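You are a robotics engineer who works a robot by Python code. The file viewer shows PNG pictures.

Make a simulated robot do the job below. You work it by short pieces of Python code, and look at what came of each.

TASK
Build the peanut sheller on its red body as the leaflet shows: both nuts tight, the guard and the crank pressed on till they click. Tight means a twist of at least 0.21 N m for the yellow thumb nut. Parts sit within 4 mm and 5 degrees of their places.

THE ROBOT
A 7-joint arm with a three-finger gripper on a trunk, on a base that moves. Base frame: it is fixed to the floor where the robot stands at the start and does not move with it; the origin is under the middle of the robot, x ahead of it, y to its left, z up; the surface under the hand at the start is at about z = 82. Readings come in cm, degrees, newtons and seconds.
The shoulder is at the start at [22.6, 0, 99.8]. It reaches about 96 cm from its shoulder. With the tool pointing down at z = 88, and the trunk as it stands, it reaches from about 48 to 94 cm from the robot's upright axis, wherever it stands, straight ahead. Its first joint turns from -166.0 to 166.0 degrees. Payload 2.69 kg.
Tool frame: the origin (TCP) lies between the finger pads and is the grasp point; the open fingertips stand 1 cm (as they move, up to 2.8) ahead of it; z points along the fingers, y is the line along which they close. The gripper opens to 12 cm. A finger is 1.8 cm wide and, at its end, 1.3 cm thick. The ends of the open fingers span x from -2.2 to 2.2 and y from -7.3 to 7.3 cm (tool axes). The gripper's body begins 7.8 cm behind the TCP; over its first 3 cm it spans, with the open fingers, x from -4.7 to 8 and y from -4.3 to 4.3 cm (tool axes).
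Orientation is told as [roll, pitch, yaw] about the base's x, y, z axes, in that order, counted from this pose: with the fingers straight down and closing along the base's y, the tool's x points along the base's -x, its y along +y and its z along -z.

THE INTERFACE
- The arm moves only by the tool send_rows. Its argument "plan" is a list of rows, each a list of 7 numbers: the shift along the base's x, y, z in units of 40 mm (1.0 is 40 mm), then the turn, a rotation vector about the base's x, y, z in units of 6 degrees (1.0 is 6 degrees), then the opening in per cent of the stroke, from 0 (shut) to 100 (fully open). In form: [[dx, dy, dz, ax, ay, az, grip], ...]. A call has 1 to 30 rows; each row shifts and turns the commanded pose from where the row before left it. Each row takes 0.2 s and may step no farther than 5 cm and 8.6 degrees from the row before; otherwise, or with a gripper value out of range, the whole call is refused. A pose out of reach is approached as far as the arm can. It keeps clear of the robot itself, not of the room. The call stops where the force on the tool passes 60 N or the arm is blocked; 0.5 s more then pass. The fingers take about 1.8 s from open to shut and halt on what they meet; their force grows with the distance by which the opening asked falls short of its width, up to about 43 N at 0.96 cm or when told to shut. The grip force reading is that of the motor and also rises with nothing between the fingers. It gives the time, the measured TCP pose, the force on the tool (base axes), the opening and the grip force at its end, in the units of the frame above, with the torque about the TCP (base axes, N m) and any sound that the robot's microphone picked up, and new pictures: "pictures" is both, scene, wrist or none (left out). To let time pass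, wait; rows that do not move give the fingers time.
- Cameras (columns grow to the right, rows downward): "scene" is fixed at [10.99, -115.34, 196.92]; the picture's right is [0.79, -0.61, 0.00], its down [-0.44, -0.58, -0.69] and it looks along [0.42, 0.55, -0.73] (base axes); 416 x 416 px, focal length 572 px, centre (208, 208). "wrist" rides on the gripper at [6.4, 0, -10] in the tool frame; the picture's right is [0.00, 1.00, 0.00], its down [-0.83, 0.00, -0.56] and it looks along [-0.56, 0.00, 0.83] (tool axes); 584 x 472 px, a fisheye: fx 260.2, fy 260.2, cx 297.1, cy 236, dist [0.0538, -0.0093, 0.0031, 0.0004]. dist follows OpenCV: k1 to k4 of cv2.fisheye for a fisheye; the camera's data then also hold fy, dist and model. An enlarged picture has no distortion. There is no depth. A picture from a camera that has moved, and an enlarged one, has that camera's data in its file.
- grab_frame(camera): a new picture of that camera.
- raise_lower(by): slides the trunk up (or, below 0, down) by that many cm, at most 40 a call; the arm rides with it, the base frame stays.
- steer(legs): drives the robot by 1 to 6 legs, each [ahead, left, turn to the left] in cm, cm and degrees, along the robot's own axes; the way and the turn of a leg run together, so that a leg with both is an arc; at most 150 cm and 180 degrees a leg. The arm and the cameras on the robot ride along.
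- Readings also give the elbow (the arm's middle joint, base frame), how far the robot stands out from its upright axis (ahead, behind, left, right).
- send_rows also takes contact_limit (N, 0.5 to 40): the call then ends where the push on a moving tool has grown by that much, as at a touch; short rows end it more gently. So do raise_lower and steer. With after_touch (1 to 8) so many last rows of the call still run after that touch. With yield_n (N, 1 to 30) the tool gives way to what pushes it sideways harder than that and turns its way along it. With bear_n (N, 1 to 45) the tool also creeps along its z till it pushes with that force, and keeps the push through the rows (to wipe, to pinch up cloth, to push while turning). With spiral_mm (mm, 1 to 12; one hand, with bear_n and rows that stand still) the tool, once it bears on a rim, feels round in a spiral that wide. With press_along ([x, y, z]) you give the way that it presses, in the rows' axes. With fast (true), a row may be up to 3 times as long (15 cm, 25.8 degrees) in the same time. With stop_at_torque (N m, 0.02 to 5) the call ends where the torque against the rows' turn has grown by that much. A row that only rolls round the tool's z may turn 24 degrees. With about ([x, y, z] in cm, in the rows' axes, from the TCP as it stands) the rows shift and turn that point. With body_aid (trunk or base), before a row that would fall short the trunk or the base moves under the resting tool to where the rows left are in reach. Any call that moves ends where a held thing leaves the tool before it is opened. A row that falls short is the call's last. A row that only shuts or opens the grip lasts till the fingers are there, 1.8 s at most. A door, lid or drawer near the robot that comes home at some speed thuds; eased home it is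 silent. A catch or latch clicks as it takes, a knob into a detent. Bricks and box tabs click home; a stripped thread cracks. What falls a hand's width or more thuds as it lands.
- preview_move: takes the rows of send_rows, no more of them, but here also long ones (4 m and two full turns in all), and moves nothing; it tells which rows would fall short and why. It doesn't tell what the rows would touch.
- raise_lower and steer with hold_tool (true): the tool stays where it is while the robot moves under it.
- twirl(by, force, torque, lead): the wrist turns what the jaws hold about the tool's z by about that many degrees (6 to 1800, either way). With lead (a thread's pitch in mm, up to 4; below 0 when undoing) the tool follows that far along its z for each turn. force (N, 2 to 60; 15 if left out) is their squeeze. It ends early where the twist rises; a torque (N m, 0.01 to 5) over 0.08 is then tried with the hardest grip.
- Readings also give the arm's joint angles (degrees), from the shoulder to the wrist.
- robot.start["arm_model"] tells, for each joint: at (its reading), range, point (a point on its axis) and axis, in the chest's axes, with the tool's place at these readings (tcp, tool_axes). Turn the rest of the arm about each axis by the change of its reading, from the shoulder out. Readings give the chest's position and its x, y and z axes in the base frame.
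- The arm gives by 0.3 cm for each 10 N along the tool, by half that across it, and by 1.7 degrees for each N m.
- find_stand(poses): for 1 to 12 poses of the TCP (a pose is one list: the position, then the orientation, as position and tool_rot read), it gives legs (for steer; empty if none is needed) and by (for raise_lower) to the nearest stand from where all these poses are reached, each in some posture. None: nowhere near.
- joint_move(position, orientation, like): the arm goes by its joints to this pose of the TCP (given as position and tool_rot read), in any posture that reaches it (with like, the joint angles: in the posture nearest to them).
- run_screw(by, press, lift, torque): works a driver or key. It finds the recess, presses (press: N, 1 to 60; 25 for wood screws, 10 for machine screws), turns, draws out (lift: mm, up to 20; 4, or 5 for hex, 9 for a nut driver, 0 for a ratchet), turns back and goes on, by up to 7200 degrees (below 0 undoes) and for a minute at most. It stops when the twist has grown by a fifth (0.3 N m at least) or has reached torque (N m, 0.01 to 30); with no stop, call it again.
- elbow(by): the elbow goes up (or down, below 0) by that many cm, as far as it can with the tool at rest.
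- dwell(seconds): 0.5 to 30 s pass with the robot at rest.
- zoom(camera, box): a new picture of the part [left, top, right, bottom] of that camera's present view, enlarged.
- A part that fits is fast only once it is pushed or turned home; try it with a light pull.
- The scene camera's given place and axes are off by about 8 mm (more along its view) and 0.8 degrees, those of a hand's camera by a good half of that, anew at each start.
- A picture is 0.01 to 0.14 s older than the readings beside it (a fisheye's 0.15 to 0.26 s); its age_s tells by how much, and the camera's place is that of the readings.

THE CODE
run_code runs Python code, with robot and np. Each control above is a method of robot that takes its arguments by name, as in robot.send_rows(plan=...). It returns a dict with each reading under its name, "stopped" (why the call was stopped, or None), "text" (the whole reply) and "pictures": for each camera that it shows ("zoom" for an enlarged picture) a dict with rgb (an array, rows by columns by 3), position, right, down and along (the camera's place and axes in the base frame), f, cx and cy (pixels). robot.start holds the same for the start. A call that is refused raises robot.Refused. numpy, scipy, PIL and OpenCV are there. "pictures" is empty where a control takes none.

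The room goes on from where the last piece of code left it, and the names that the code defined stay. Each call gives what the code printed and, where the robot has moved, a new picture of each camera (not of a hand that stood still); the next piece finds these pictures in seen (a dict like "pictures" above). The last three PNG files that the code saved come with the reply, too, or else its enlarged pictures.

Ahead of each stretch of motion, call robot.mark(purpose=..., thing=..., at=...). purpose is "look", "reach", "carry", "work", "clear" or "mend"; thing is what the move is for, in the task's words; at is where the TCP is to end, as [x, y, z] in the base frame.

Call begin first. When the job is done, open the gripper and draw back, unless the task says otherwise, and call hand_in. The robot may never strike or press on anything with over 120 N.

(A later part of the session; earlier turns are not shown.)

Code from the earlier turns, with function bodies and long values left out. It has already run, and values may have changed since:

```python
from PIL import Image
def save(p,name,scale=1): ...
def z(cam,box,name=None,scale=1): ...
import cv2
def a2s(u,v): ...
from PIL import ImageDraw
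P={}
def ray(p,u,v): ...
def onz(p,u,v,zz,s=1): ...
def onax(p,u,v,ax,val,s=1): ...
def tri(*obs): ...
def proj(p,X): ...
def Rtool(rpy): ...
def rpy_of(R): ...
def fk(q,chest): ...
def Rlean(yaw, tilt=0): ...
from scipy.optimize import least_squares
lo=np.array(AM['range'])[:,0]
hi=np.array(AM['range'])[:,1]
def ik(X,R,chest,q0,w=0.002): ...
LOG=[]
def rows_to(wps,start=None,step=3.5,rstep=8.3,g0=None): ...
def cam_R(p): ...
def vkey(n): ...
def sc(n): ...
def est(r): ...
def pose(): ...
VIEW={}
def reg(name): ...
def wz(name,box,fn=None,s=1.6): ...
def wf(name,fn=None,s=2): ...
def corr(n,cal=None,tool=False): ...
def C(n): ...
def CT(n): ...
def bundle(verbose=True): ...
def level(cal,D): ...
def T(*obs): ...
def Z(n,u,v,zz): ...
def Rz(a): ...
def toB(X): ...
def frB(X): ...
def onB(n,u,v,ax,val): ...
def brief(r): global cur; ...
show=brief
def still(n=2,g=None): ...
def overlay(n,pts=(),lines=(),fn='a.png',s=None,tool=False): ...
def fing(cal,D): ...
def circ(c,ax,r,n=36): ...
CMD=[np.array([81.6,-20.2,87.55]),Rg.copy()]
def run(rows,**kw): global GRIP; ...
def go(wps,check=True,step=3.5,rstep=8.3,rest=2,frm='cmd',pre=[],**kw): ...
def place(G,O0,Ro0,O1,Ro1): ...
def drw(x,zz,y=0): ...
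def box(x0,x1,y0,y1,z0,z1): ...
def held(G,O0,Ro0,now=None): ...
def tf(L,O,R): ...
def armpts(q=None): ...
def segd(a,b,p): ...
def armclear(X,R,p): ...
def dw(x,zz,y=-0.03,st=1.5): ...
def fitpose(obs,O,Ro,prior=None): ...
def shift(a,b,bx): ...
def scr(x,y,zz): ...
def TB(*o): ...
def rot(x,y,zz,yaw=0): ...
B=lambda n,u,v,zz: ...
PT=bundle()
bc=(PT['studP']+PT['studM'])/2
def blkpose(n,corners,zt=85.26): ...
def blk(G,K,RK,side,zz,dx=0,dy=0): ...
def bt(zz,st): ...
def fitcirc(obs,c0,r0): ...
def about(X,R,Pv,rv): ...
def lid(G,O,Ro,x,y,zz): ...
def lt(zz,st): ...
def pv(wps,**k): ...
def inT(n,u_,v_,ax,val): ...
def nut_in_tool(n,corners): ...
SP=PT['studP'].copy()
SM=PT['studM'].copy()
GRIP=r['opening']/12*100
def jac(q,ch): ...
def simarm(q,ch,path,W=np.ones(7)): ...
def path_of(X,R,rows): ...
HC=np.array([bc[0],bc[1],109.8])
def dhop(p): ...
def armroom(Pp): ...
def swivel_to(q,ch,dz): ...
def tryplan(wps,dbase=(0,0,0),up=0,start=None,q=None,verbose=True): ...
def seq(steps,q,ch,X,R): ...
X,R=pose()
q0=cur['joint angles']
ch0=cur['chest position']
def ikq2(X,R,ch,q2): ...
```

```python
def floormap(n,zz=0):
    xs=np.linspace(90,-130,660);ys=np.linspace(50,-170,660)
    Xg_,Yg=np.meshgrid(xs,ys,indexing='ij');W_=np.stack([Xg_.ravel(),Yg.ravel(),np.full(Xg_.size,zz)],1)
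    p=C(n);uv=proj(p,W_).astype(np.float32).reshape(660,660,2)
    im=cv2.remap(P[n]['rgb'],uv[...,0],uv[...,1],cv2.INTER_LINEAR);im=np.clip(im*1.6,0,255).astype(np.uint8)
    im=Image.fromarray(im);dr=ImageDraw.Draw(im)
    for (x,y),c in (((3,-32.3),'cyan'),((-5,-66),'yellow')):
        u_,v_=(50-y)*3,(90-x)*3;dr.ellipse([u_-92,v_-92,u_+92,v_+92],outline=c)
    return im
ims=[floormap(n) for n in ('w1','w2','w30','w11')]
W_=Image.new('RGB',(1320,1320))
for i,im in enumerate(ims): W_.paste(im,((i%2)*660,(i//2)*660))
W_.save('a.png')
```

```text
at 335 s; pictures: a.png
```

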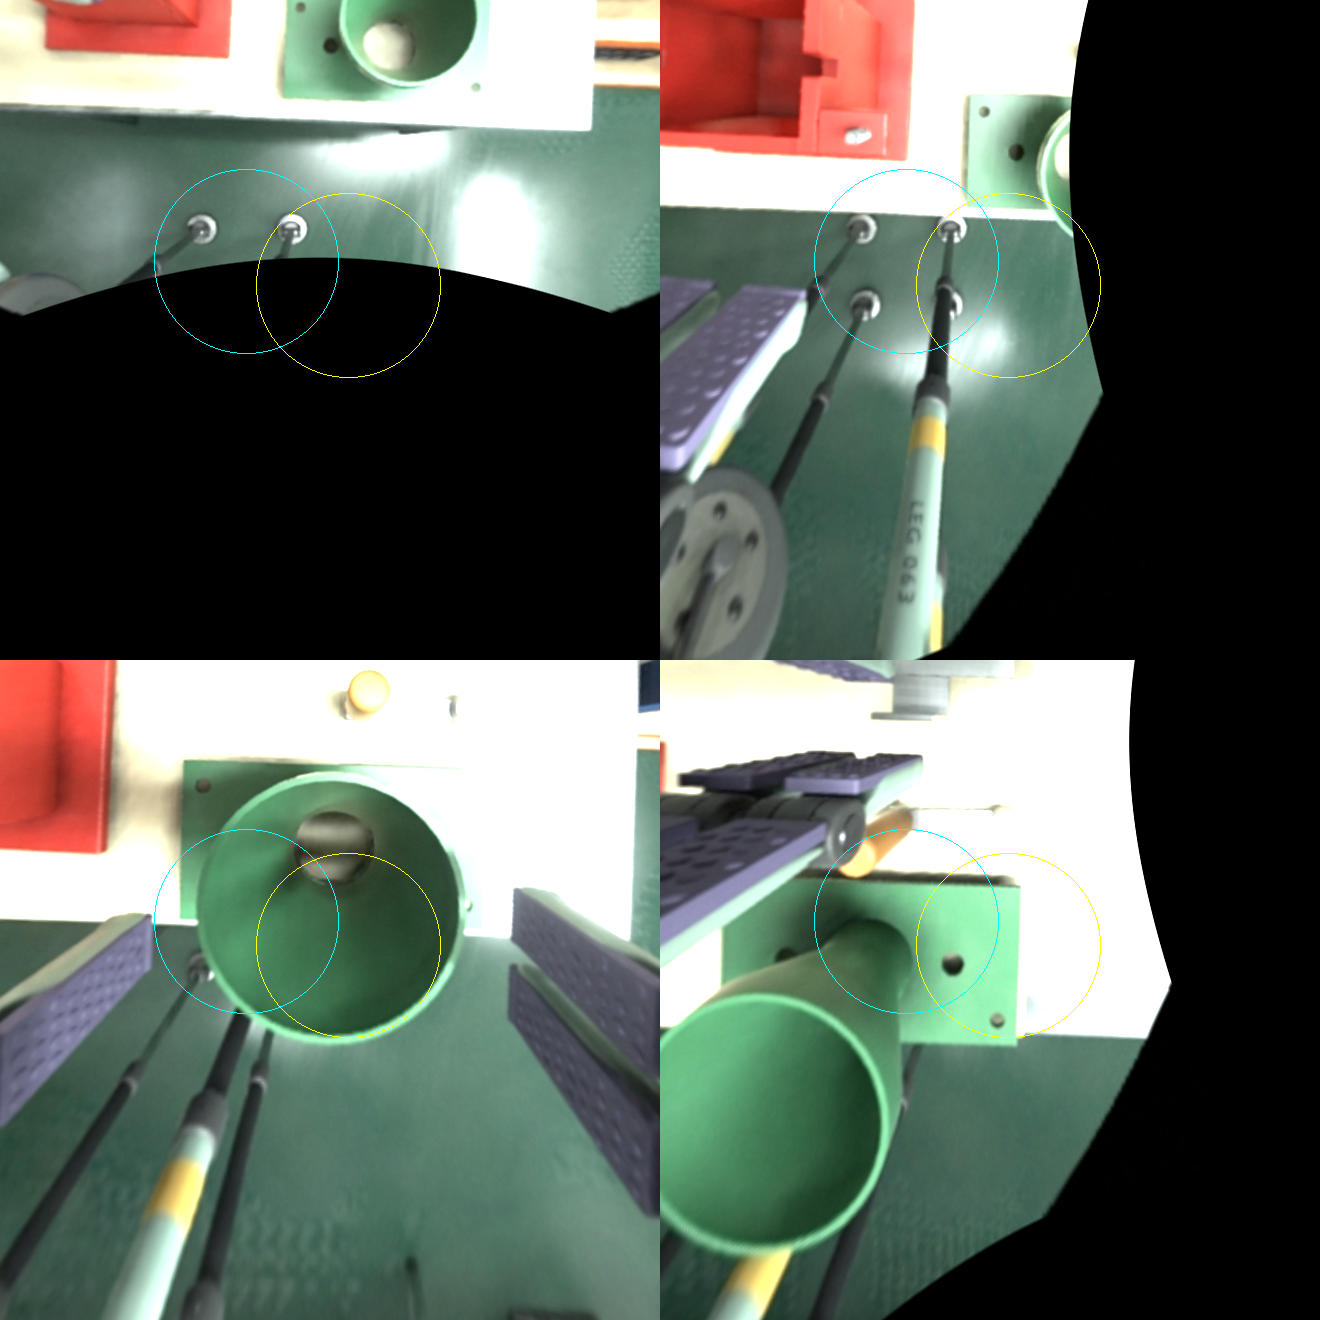

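```python
print(sorted(P.keys()))
print(pose(), CMD, GRIP)
print(cur['text'])
```

```text
['s0', 's_10', 's_11', 's_13', 's_15', 's_16', 's_17', 's_20', 's_21', 's_22', 's_24', 's_25', 's_26', 's_28', 's_29', 's_30', 's_31', 's_34', 's_34b', 's_35b', 's_36b', 's_39', 's_40', 's_41', 's_42', 's_44', 's_47', 's_49', 's_5', 's_6', 's_9', 's_b14', 's_body', 's_drw', 's_hand0', 's_lid', 's_rot', 's_scr', 'w0', 'w1', 'w11', 'w18', 'w2', 'w22', 'w26', 'w3', 'w30', 'w4', 'w5', 'w6', 'w_a16', 'w_a17', 'w_b16', 'w_b17', 'w_b31', 'w_blk20', 'w_blk22', 'w_blk23', 'w_blk24', 'w_blk25', 'w_blk26', 'w_blk27', 'w_blk28', 'w_blk3', 'w_blk32', 'w_blk33', 'w_blk34', 'w_blk34b', 'w_blk35b', 'w_blk36', 'w_blk4', 'w_body0', 'w_body1', 'w_body13', 'w_body18', 'w_body2a', 'w_body2b', 'w_body30', 'w_body3a', 'w_body3b', 'w_body4a', 'w_body4b', 'w_body6', 'w_crank11', 'w_crank30', 'w_drw0', 'w_drw10', 'w_drw2', 'w_drw26', 'w_drw3', 'w_drw4', 'w_drw5', 'w_drw6', 'w_drw7', 'w_drw8', 'w_drw9', 'w_far6', 'w_fing0', 'w_fing1', 'w_guard3', 'w_guard4', 'w_guard49', 'w_guard5', 'w_hop49', 'w_leaf2', 'w_lid0', 'w_lid1', 'w_lid11', 'w_lid2', 'w_lid28', 'w_lid30', 'w_lid37', 'w_lid38', 'w_lid39', 'w_lid39b', 'w_lid39c', 'w_lid40c', 'w_nut2', 'w_nut42', 'w_nut43', 'w_nut44', 'w_nut45', 'w_nut46', 'w_nut47', 'w_nut48', 'w_nut49', 'w_rot0', 'w_rot18', 'w_rot19', 'w_rot20', 'w_rot20b', 'w_rot21', 'w_rot5', 'w_rot6', 'w_scr1', 'w_scr11', 'w_scr12', 'w_scr13', 'w_scr15', 'w_scr3', 'w_scr4', 'w_stud20']
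(array([ 64.52, -26.33, 103.36]), array([[ 0.65, -0.76, -0.  ],
       [-0.76, -0.65, -0.  ],
       [-0.  ,  0.  , -1.  ]])) [array([ 64.52, -26.33, 103.36]), array([[ 0.65, -0.76, -0.  ],
       [-0.76, -0.65, -0.  ],
       [-0.  ,  0.  , -1.  ]])] 37.99999999999999
t: 334.9
position: [64.53, -26.28, 103.38]
tool_rot: [0.2, -0.1, 130.3]
contact_force: [-0.4, -0.2, -0.1]
mean force: [-0.14, -0.2, 0.17]
ft_torque: [0.01, 0.01, 0.0]
opening: 4.56
finger_force: 0.0
joint angles: [-65.6, 106.7, 58.1, 107.4, 62.1, 113.4, -2.9]
elbow: [42.58, -2.37, 111.42]
trunk travel left (down, up): [-56.7, 4.6]
robot x, y, heading: [2.9, -32.28, 0.0]
stands out: [68.1, 30.6, 36.3, 30.6]
chest position: [15.61, -32.21, 98.95]
chest axes: [[1.0, -0.0001, 0.0], [0.0001, 1.0, 0.0], [0.0, 0.0, 1.0]]
fingers rolled: 261.0
strokes: 4
stopped: the twist at the wrist rose to the torque asked for
at 335 s; pictures: none, as the robot has not moved
```

```python
print(lo,hi)
for n in ['w_scr11','w_scr1','w_nut2']:
    print(n, proj(C(n),np.array([81.95,-59.33,85.09]))*sc(n), P[n]['rgb'].shape, sc(n), P[n]['position'])
from PIL import Image
def showp(n,fn,crop=None,k=1):
    im=Image.fromarray(P[n]['rgb']);s=sc(n);im=im.resize((round(im.width*s),round(im.height*s)),Image.LANCZOS)
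    if crop: im=im.crop(crop).resize((round((crop[2]-crop[0])*k),round((crop[3]-crop[1])*k)),Image.LANCZOS)
    im.save(fn)
showp('w_scr11','a.png');showp('w_nut2','b.png')
P['s_50']=z('scene',[0,0,416,416],'c.png',2.2)
```

```text
[-164.  -66. -147.    2. -164. -115. -172.] [164. 124. 147. 147. 164. 115. 172.]
w_scr11 [[217.52 499.16]] (584, 584, 3) 1.5993150684931507 [ 69.48 -74.44 109.04]
w_scr1 [[771.06 397.13]] (584, 584, 3) 1.5993150684931507 [ 41.28 -54.12 125.16]
w_nut2 [[718.39 691.22]] (584, 584, 3) 1.5993150684931507 [ 59.22 -50.14 121.69]
at 335 s; pictures: a.png, b.png, c.png
```

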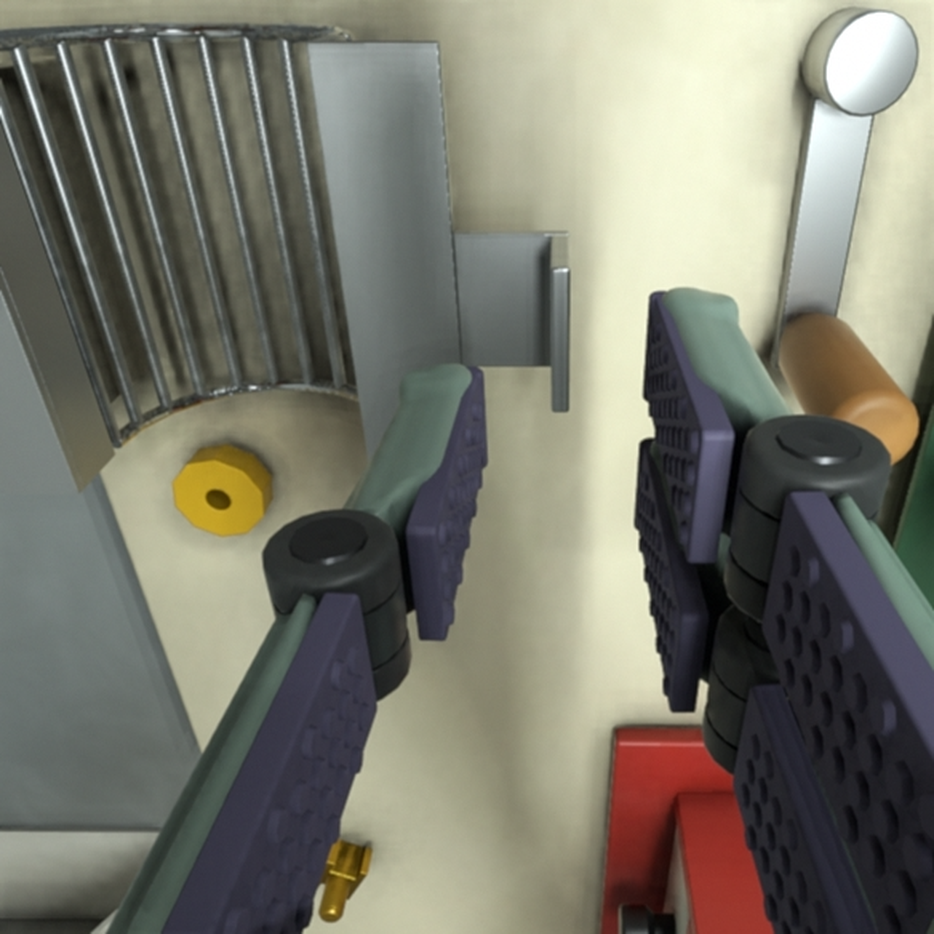

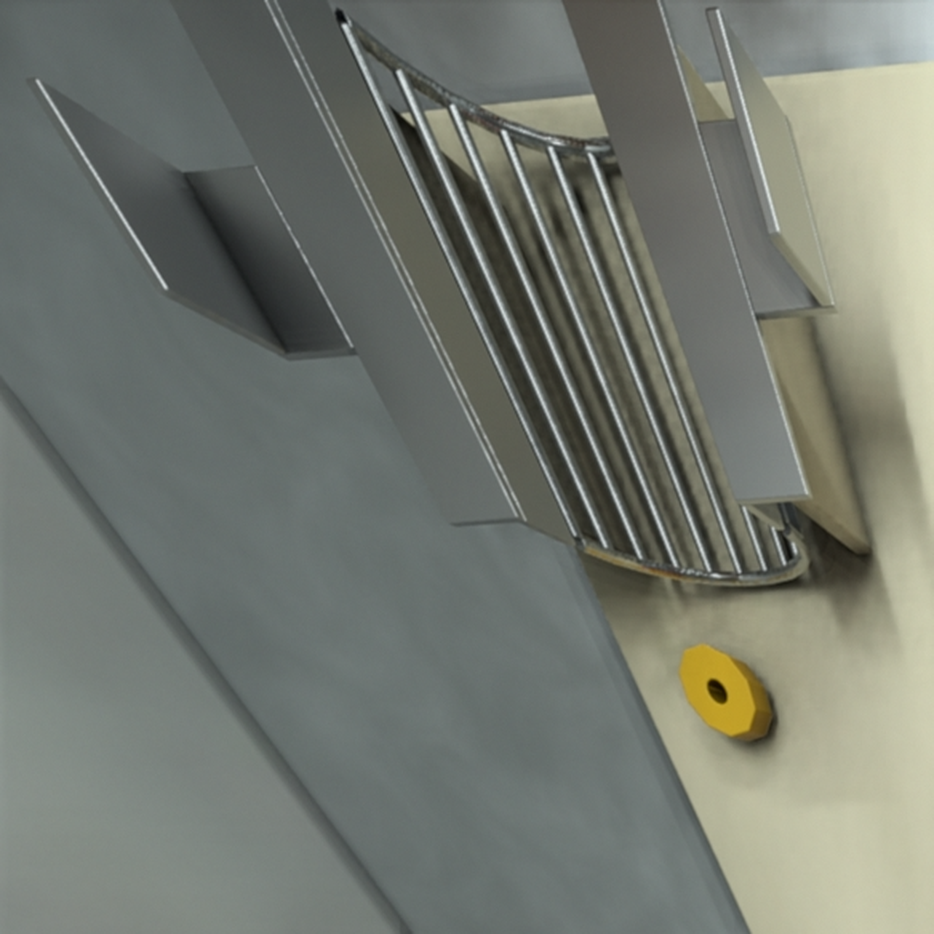

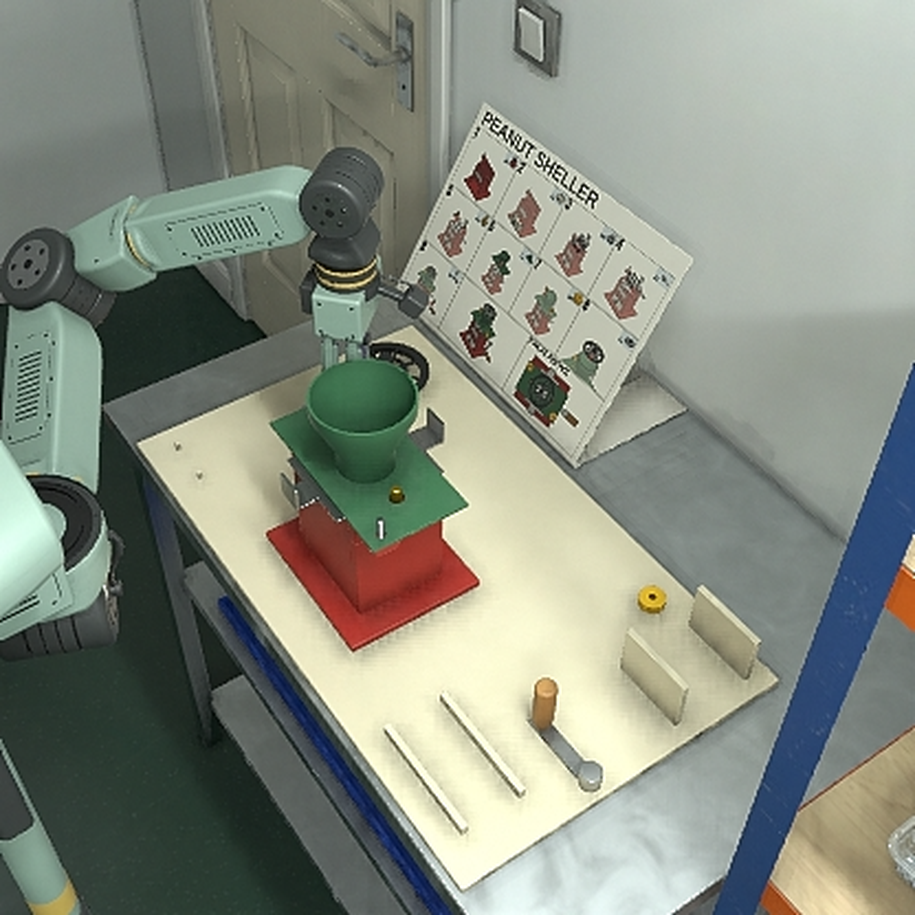

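```python
showp('w_scr11','a.png',(160,430,290,560),7);showp('w_nut2','b.png',(660,630,790,760),7);showp('w_leaf2','c.png')
```

```text
at 335 s; pictures: a.png, b.png, c.png
```

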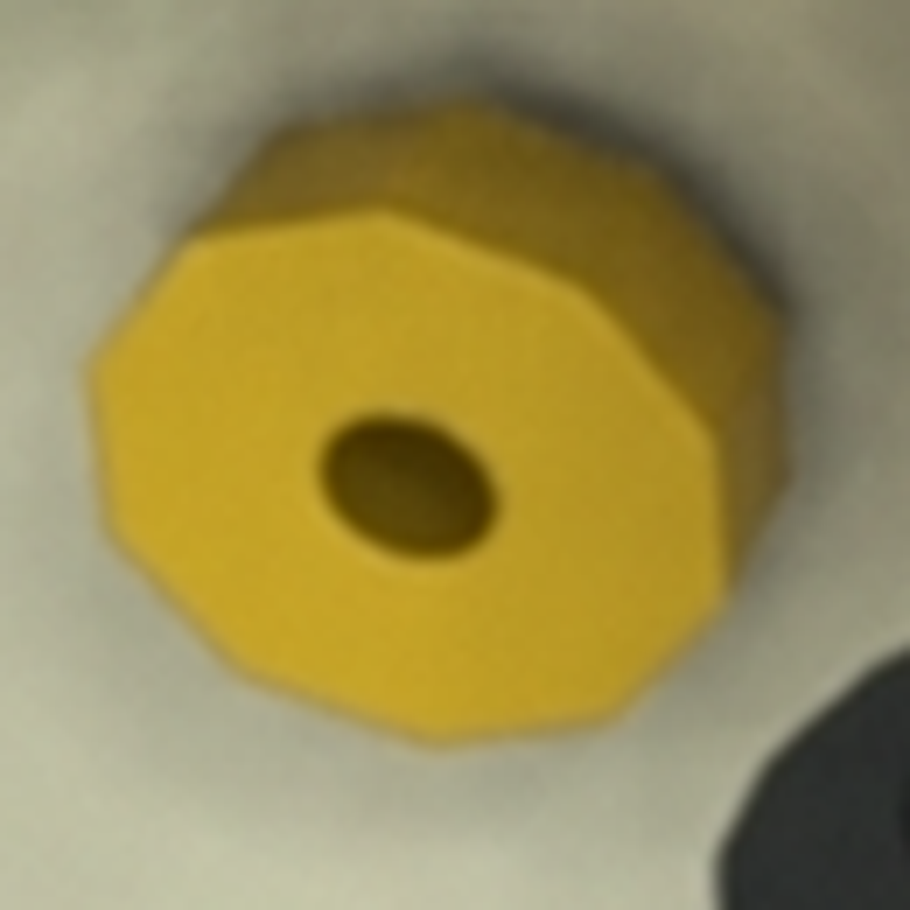

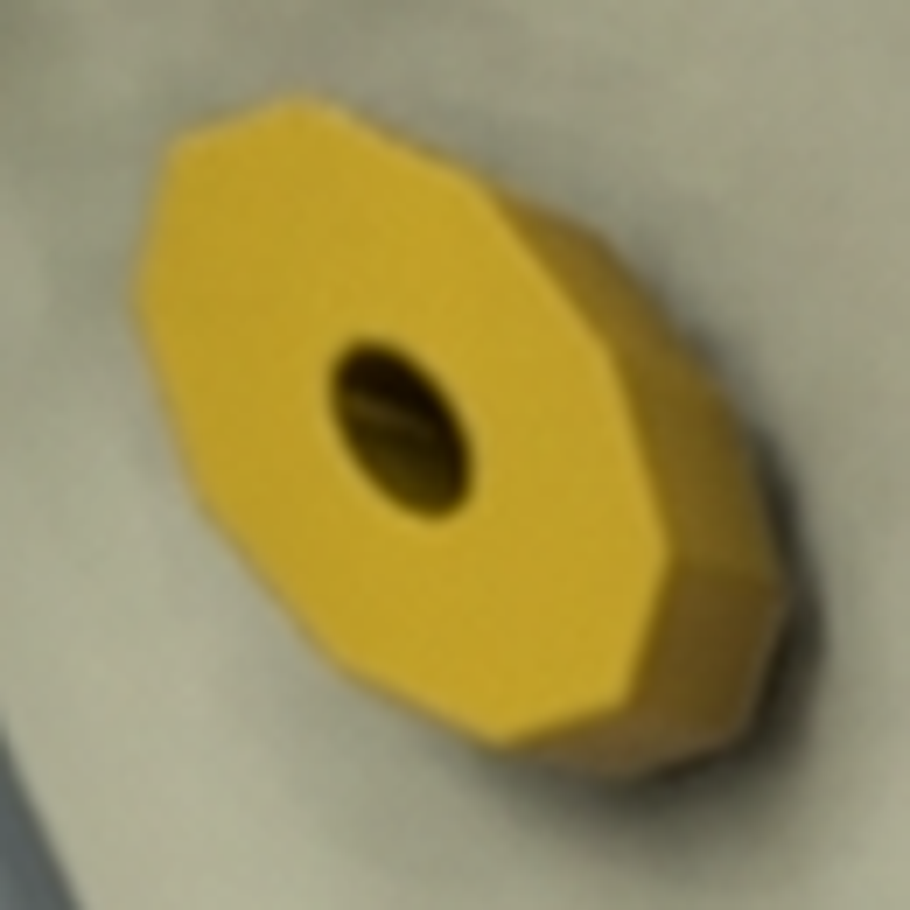

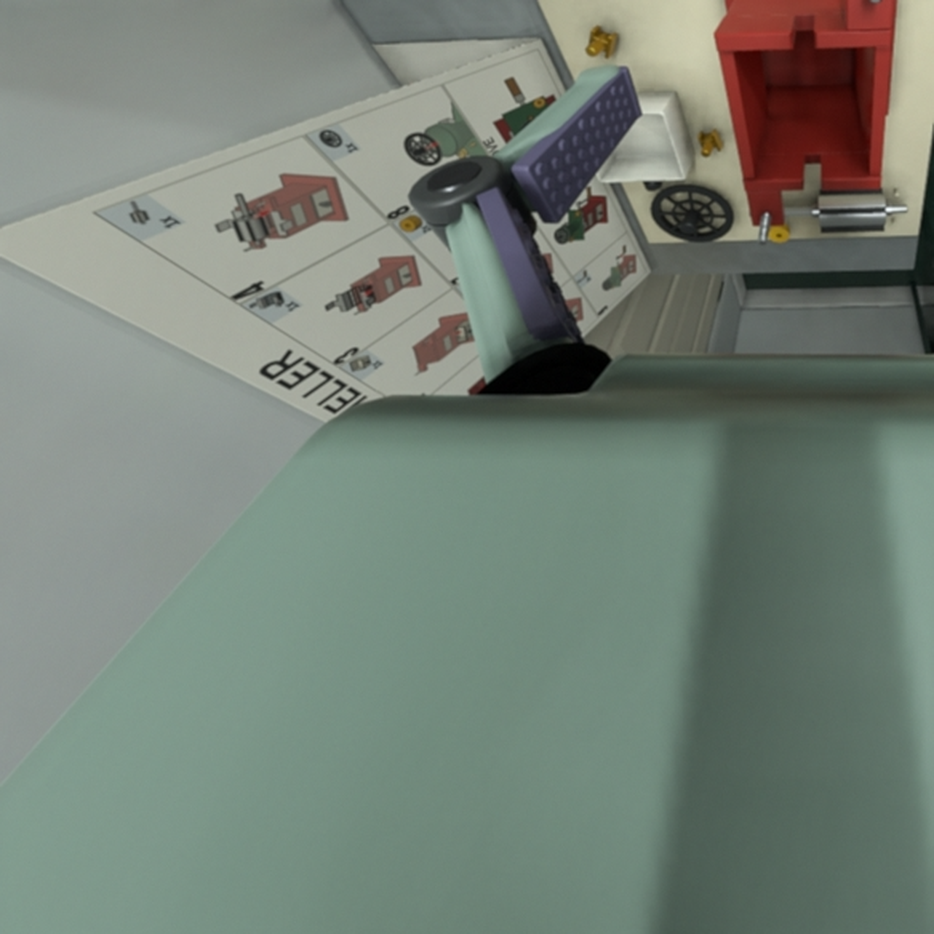

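```python
c1=[(190,243),(383,210),(582,292),(712,440),(727,592),(620,718),(440,745),(238,672),(105,528),(88,372)]
c2=[(172,150),(300,96),(472,182),(610,355),(667,550),(628,702),(500,745),(333,660),(198,500),(135,297)]
for n,cs,o in [('w_scr11',c1,(160,430)),('w_nut2',c2,(660,630))]:
    Q=np.array([Z(n,o[0]+u/7,o[1]+v/7,85.09) for u,v in cs]);c=Q.mean(0)
    az=np.degrees(np.arctan2(Q[:,1]-c[1],Q[:,0]-c[0]))
    print(n,c.round(2),np.linalg.norm(Q-c,axis=1).round(2),(az%36).round(1))
P['s_51']=z('scene',[260,240,360,340],'a.png',2.2)
P['s_52']=z('scene',[180,40,320,220],'b.png',2.2)
print(PT.keys())
```

```text
w_scr11 [ 81.92 -59.32  85.09] [1.58 1.59 1.57 1.58 1.58 1.6  1.6  1.6  1.6  1.57] [ 8.2  7.7  7.8  8.  10.6  8.2  8.7  7.1  7.4  9.4]
w_nut2 [ 81.99 -59.33  85.09] [1.57 1.58 1.57 1.59 1.6  1.62 1.61 1.57 1.6  1.58] [9.6 8.9 8.  8.5 9.3 9.2 8.5 6.8 8.1 7.7]
dict_keys(['studP', 'studM', 'nut1', 'nut2', 'blk1', 'blk2', 'lidhP', 'lidhM', 'lidHP', 'lid-+', 'lid++', 'lid--', 'lid+-', 'bp-+', 'bp--', 'bp+-', 'bp++', 'scrNo+', 'scrNi+', 'scrFi+', 'scrFo+', 'slotP_in+', 'slotP_in-', 'slotM_out+', 'pegA', 'pegB', 'mat++', 'lblA', 'lblB', 'lintP', 'seamP'])
at 335 s; pictures: a.png, b.png
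```

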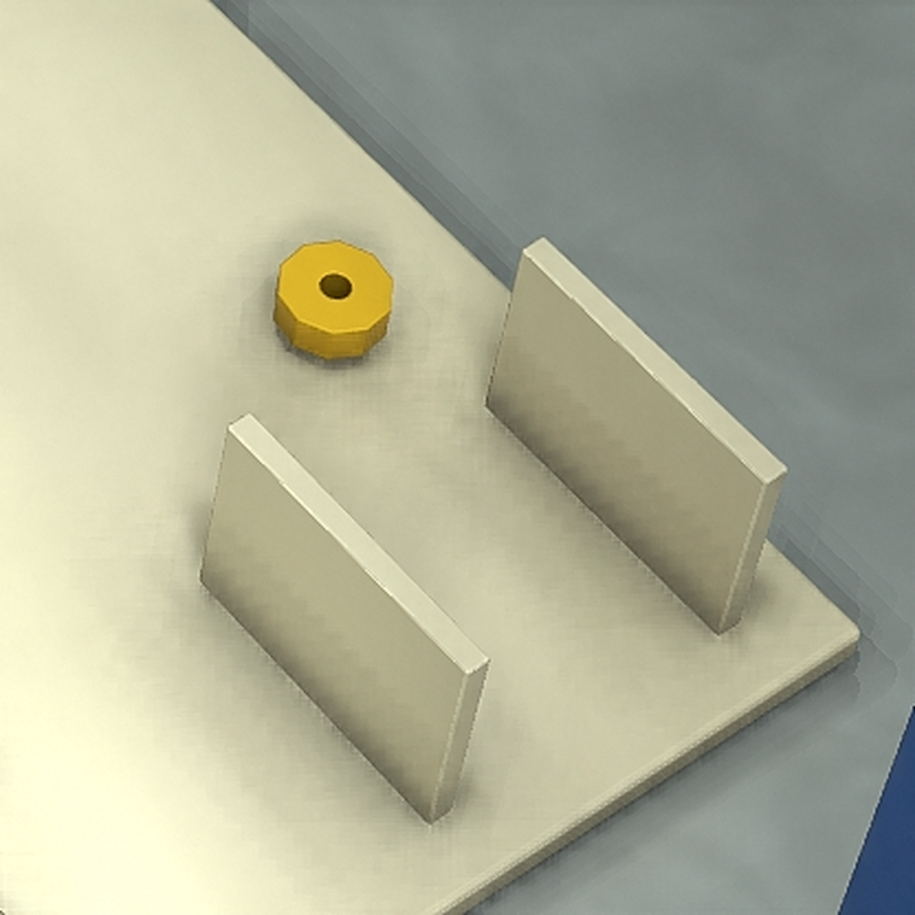

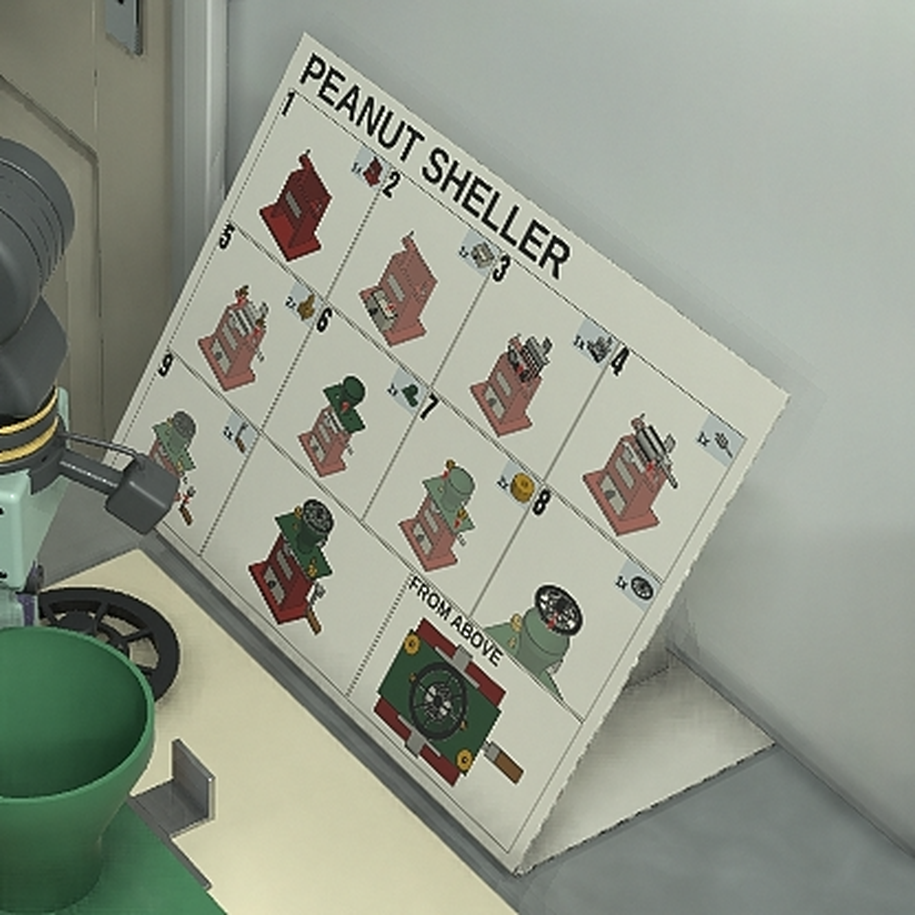

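```python
for L in LOG[-12:]:
    print(L['t'],L['position'],L['tool_rot'],L['opening'],L['joint angles'],L.get('fingers rolled'),L.get('strokes'),L['stopped'])
VIEW.get('s_51'),
for u,v,zz in [(487,405,83.3),(524,250,90.15),(541,238,90.15),(229,427,90.15),(247,414,90.15),(335,287,85.09)]:
    print(Z('s_51',u,v,zz).round(2))
print(cur['chest position'],HC)
```

```text
129.0 [59.84, -35.59, 108.62] [0.2, 0.1, 177.4] 12.02 [-58.0, 113.9, 52.8, 109.9, 52.0, 112.3, -65.3] None None None
133.5 [67.75, -5.34, 90.84] [-0.1, 0.0, -90.6] 4.77 [-84.2, 106.1, 82.0, 99.2, 72.7, 95.1, -106.4] None None None
135.9 [67.9, -5.3, 86.63] [-0.2, 0.0, -90.6] 3.88 [-84.2, 103.2, 85.8, 101.3, 76.1, 91.7, -107.2] None None None
137.0 [67.86, -5.26, 86.58] [-0.2, 0.0, -90.6] 3.08 [-84.5, 103.2, 85.7, 101.6, 76.1, 91.6, -107.2] None None None
141.1 [64.4, -26.21, 109.63] [0.0, 0.1, -90.6] 3.08 [-70.4, 120.7, 60.9, 100.4, 52.6, 108.7, -133.9] None None None
143.0 [64.3, -26.22, 106.21] [0.0, 0.1, -90.6] 3.08 [-71.6, 118.4, 62.8, 105.2, 54.3, 105.3, -134.9] None None None
147.2 [64.35, -26.26, 104.02] [-0.1, 0.1, -90.6] 3.04 [-71.6, 116.2, 64.1, 108.0, 56.1, 103.8, -136.1] None None stopped in row 19: the force on the tool changed by as much as was asked; the commanded pose now lies on the row's line, as far along as the tool got
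228.3 [64.4, -26.27, 103.24] [-0.3, 0.2, -21.4] 4.52 [-64.6, 104.3, 57.0, 108.1, 63.5, 115.2, 147.5] 831.0 5 None
229.1 [64.34, -26.23, 103.87] [-0.3, 0.2, -21.4] 3.9 [-65.5, 106.2, 57.6, 107.5, 62.2, 114.0, 148.5] None None None
290.6 [64.36, -26.36, 103.62] [-0.1, -0.1, -22.4] 4.66 [-64.6, 104.8, 56.6, 107.7, 63.3, 115.3, 148.7] 360.0 8 None
293.7 [64.3, -26.31, 103.64] [0.1, -0.3, -130.2] 4.04 [-72.6, 118.2, 64.9, 107.6, 54.5, 102.3, -95.2] None None None
334.9 [64.53, -26.28, 103.38] [0.2, -0.1, 130.3] 4.56 [-65.6, 106.7, 58.1, 107.4, 62.1, 113.4, -2.9] 261.0 4 the twist at the wrist rose to the torque asked for
[ 83.64 -63.79  83.3 ]
[ 83.52 -63.86  90.15]
[ 84.15 -63.83  90.15]
[ 73.5  -63.56  90.15]
[ 74.14 -63.52  90.15]
[ 81.93 -59.33  85.09]
[15.61, -32.21, 98.95] [ 59.96 -35.53 109.8 ]
at 335 s; pictures: none, as the robot has not moved
```

```python
N2=np.array([81.94,-59.33,85.09]);PT['nut2']=N2
X,R=pose();q=np.array(cur['joint angles']);ch=np.array(cur['chest position'])
print(SM,SP)
for db in [(-8,-35),(-6,-35),(-10,-36)]:
    print(db)
    steps=[('move',[((64.53,-26.3,105.4),Rlean(130.3),None),((65.5,-24.3,111.5),Rlean(130.3),None)]),('base',(0,0,4.4)),('base',(db[0],db[1],0)),
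      ('move',[((72,-59.3,106),Rlean(200),None),((*N2[:2],93),Rlean(260.3),None)]),('move',[((*N2[:2],86.5),Rlean(260.3),None)]),
      ('move',[((80,-58.5,96),Rlean(260.3),None),((64,-54,108),Rlean(260.3),None),((*SM[:2],109.6),Rlean(260.3),None)]),('move',[((*SM[:2],103.3),Rlean(260.3),None)])]
    seq(steps,q,ch,X,R)
```

```text
[ 55.53 -44.82 102.58] [ 64.38 -26.24 102.6 ]
(-8, -35)
 move [ 65.5 -24.3 111.5] min room 18.3 elbow [ 40.  -5. 118.] [-68. 119.  59.  94.  55. 115.   7.] err 0.0
 base (0, 0, 4.4) X [ 66. -24. 116.] room 26.3
 base (-8, -35, 0) X [ 58. -59. 116.] room 24.4
 move [ 81.94 -59.33  93.  ] min room 12.3 elbow [ 47. -50. 116.] [ -36.  112.  106.   59.   63.   88. -100.] err 0.0
 move [ 81.94 -59.33  86.5 ] min room 9.8 elbow [ 47. -49. 113.] [ -37.  108.  108.   63.   66.   83. -102.] err 0.0
 move [ 55.53 -44.82 109.6 ] min room 10.6 elbow [ 22. -37. 123.] [-89. 121.  70.  97.  56. 103. -98.] err 0.0
 move [ 55.53 -44.82 103.3 ] min room 17.5 elbow [ 21. -36. 121.] [ -90.  117.   74.  104.   60.   97. -100.] err 0.0
(-6, -35)
 move [ 65.5 -24.3 111.5] min room 18.3 elbow [ 40.  -5. 118.] [-68. 119.  59.  94.  55. 115.   7.] err 0.0
 base (0, 0, 4.4) X [ 66. -24. 116.] room 26.3
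 base (-6, -35, 0) X [ 60. -59. 116.] room 23.1
 move [ 81.94 -59.33  93.  ] min room 12.1 elbow [ 47. -49. 117.] [ -40.  114.  106.   66.   62.   86. -102.] err 0.0
 move [ 81.94 -59.33  86.5 ] min room 9.2 elbow [ 48. -48. 114.] [ -40.  110.  109.   69.   65.   80. -104.] err 0.0
 move [ 55.53 -44.82 109.6 ] min room 10.3 elbow [ 22. -37. 122.] [-92. 120.  67. 100.  56. 104. -99.] err 0.0
 move [ 55.53 -44.82 103.3 ] min room 17.4 elbow [ 21. -35. 120.] [ -93.  116.   72.  107.   60.   98. -101.] err 0.0
(-10, -36)
 move [ 65.5 -24.3 111.5] min room 18.3 elbow [ 40.  -5. 118.] [-68. 119.  59.  94.  55. 115.   7.] err 0.0
 base (0, 0, 4.4) X [ 66. -24. 116.] room 26.3
 base (-10, -36, 0) X [ 56. -60. 116.] room 25.9
 move [ 81.94 -59.33  93.  ] min room 13.2 elbow [ 46. -53. 114.] [-32. 109. 106.  50.  65.  91. -96.] err 0.0
 move [ 81.94 -59.33  86.5 ] min room 11.1 elbow [ 47. -52. 112.] [-34. 105. 108.  54.  67.  85. -98.] err 0.0
 move [ 55.53 -44.82 109.6 ] min room 11.5 elbow [ 21. -39. 124.] [-86. 122.  74.  92.  56. 102. -95.] err 0.0
 move [ 55.53 -44.82 103.3 ] min room 17.6 elbow [ 21. -37. 121.] [-87. 118.  78. 100.  60.  96. -98.] err 0.0
at 335 s; pictures: none, as the robot has not moved
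```

```python
CMD[0],CMD[1]=pose()
robot.mark(purpose='clear',thing='left thumb nut',at=[65.5,-24.3,115.9])
Rr=Rlean(130.3)
r=go([((64.5,-26.3,105.4),Rr,36),((65.2,-24.9,107.6),Rr,34),((65.5,-24.3,111.5),Rr,38)],rest=1,contact_limit=8)
if r and not r['stopped']:
    show(robot.raise_lower(by=4.4));CMD[0],CMD[1]=pose()
    print(cur['trunk travel left (down, up)'],cur['chest position'])
    wf('w_up53','a.png',1.6)
```

```text
t 339.0 stop None X [ 65.43 -24.38 111.47] rpy [ -0.1  -0.1 130.3] F [-0.7, 0.2, 0.3] None T [0.03, 0.02, 0.04] open 4.56 0.1 q [-67.4, 118.5, 58.2, 94.2, 55.8, 115.4, 6.8] elb [40.17, -4.98, 117.88]
  meas-cmd [-0.07 -0.08 -0.03] [ 0.2  0.  -0. ]
t 340.1 stop None X [ 65.4  -24.27 115.82] rpy [ -0.1  -0.1 130.3] F [-1.2, 0.2, 0.5] None T [0.02, 0.04, -0.01] open 4.56 0.0 q [-67.5, 118.7, 58.2, 94.0, 55.7, 115.4, 6.9] elb [40.26, -4.87, 122.32]
[-61.1, 0.2] [15.7, -32.18, 103.32]
at 340 s; pictures: scene, wrist, a.png
```

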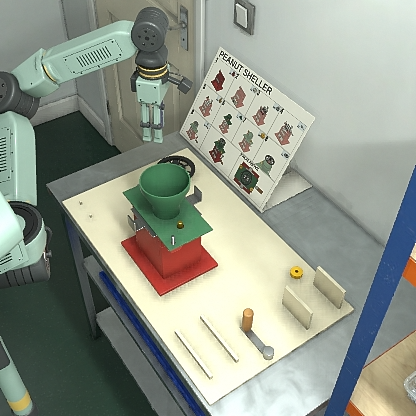

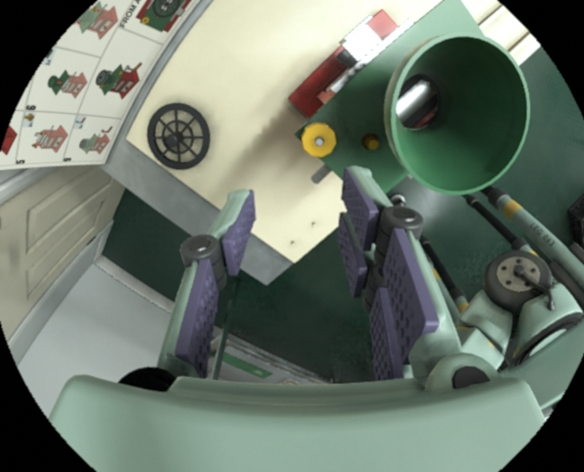

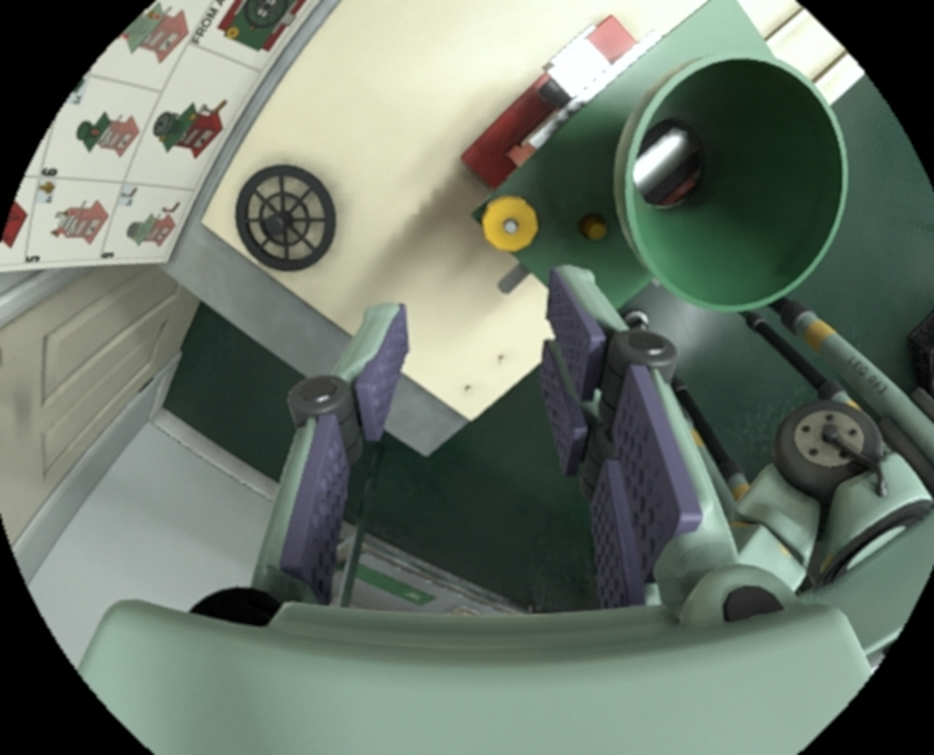

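```python
wz('w_guard53',[135,92,223,180],'a.png');wz('w_hop53',[370,25,545,200],'b.png');wz('w_nut53',[285,110,365,190],'c.png')
P['s_guard53']=z('scene',[140,140,230,230],None,2.2)
```

```text
at 340 s; pictures: a.png, b.png, c.png
```

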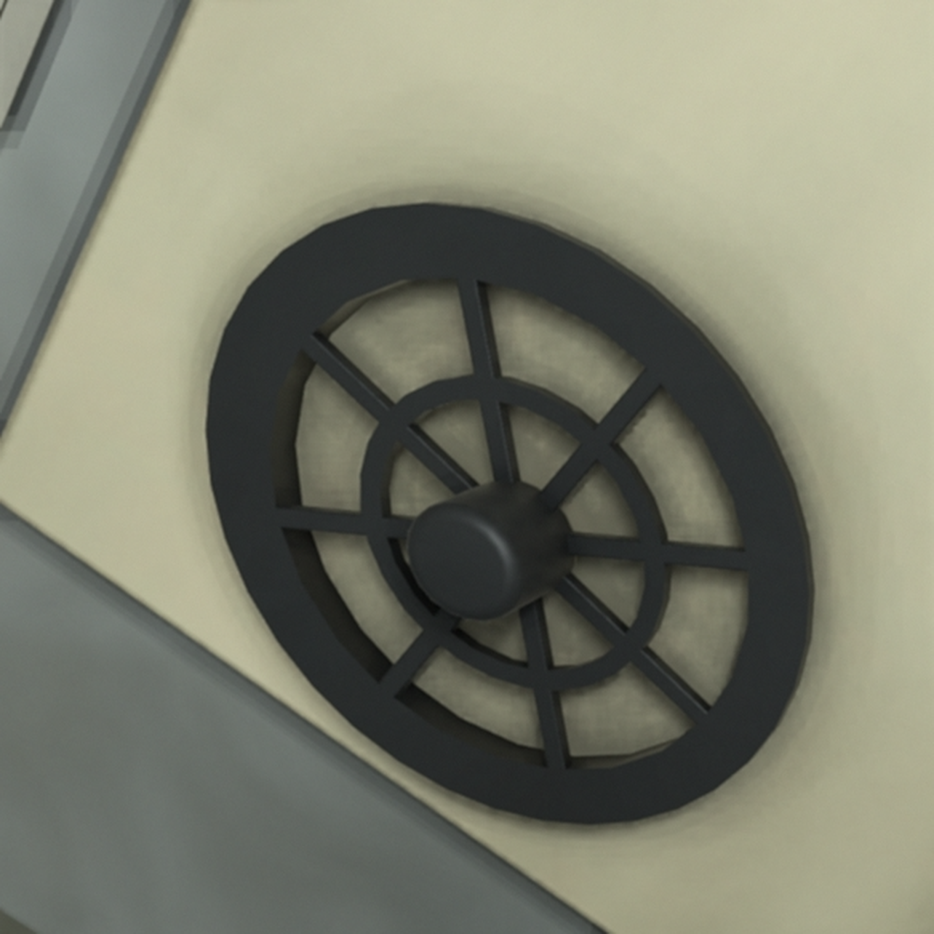

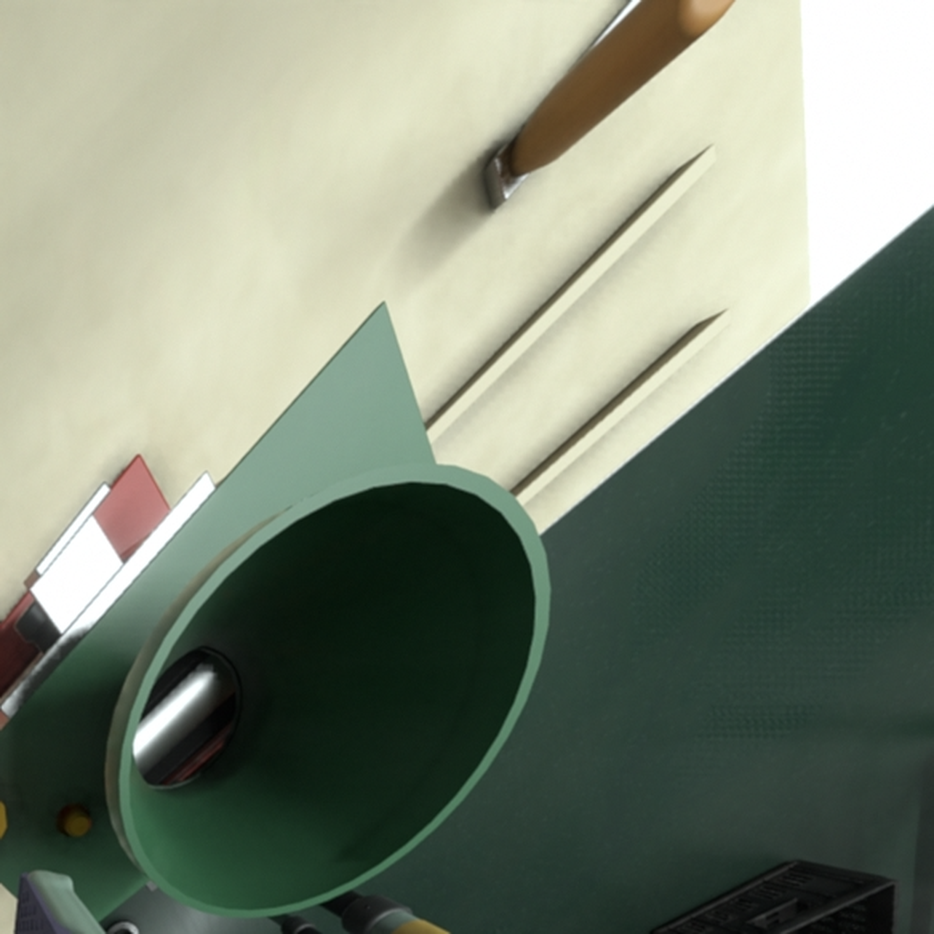

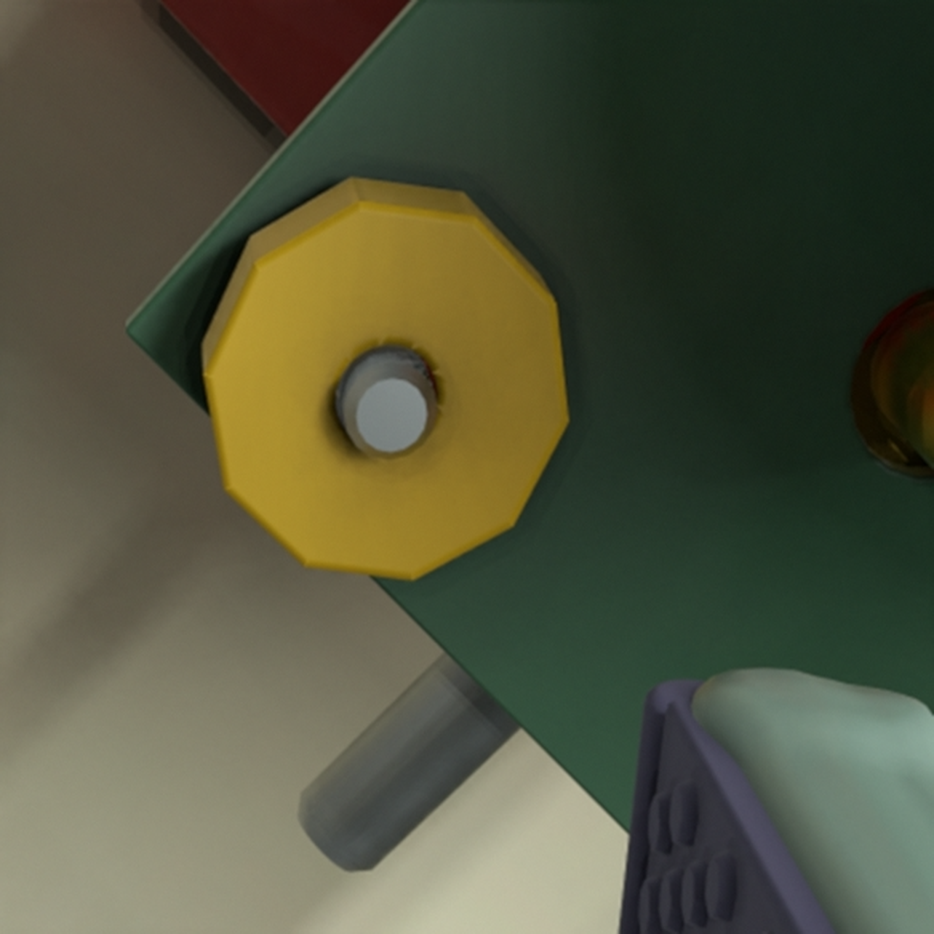

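```python
robot.mark(purpose='reach',thing='second thumb nut',at=[81.94,-59.33,86.5])
show(robot.steer(legs=[[-9,-36,0]]));CMD[0],CMD[1]=pose()
print(cur['robot x, y, heading'],cur['chest position'],cur['trunk travel left (down, up)'])
wf('w_54','a.png',1.6)
```

```text
t 343.5 stop None X [ 56.35 -59.51 115.89] rpy [ -0.2  -0.2 130.5] F [0.8, -0.2, -0.4] None T [-0.02, -0.01, 0.0] open 4.56 0.0 q [-67.5, 118.8, 58.2, 94.0, 55.7, 115.5, 6.9] elb [31.09, -40.22, 122.01]
[-5.9, -67.6, 0.1] [6.63, -67.52, 103.29] [-61.0, 0.3]
at 343 s; pictures: scene, wrist, a.png
```

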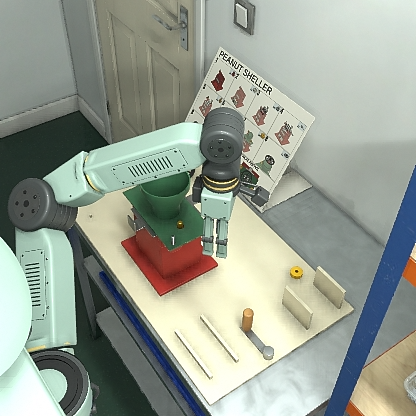

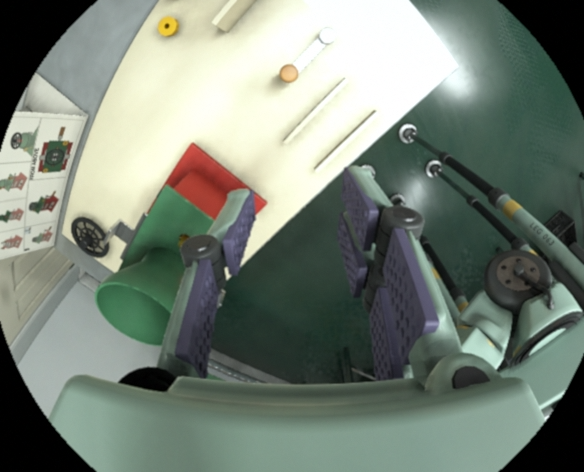

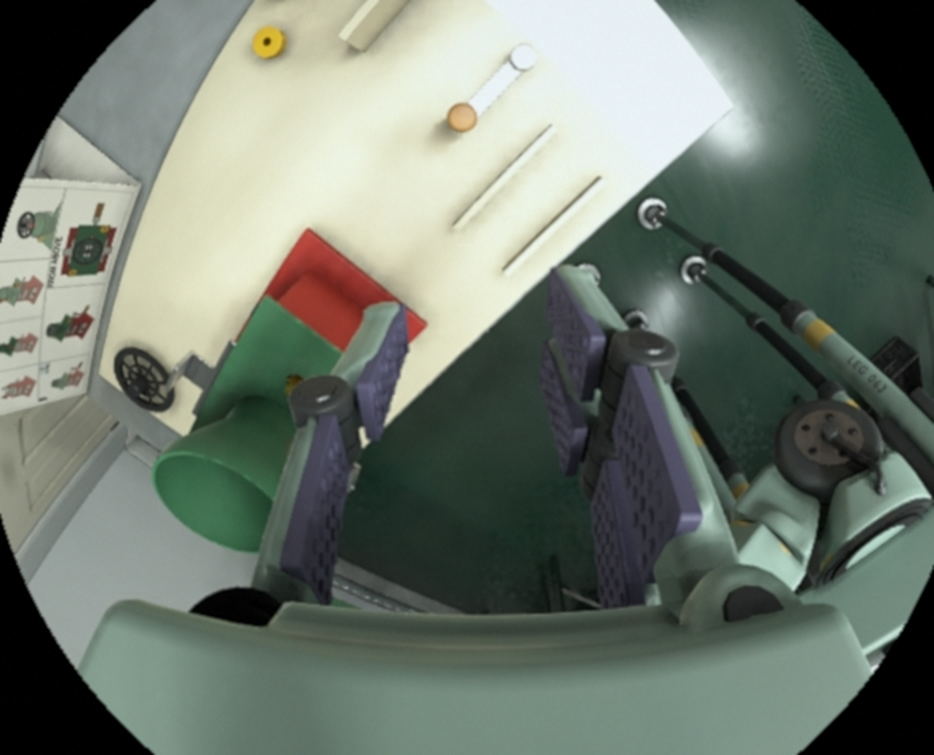

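```python
wz('w_crank54',[268,15,348,95],'a.png');wz('w_nut54',[143,2,193,52],'b.png')
overlay('w_nut54',[N2],[circ(N2,[0,0,1],1.587)],'b.png')
X,R=pose();q=np.array(cur['joint angles']);ch=np.array(cur['chest position'])
Rg=Rlean(260.3)
W1=[((72,-59.3,106),Rlean(200),40),((*N2[:2],97),Rlean(250),40),((*N2[:2],91),Rg,40)]
seq([('move',[w]) for w in W1]+[('move',[((*N2[:2],86.5),Rg,None)])],q,ch,X,R)
print(robot.preview_move(plan=rows_to(W1,start=(X,R)))['text'])
```

```text
move [ 72.  -59.3 106. ] min room 18.5 elbow [ 39. -46. 122.] [-50. 120.  88.  74.  61. 100. -47.] err 0.0
 move [ 81.94 -59.33  97.  ] min room 14.2 elbow [ 47. -52. 116.] [-33. 112. 103.  51.  65.  94. -87.] err 0.0
 move [ 81.94 -59.33  91.  ] min room 11.6 elbow [ 47. -51. 114.] [-35. 109. 106.  56.  66.  88. -99.] err 0.0
 move [ 81.94 -59.33  86.5 ] min room 10.1 elbow [ 47. -50. 112.] [ -35.  106.  107.   59.   67.   84. -100.] err 0.0
every row is in reach
at 343 s; pictures: scene, wrist, a.png, b.png
```

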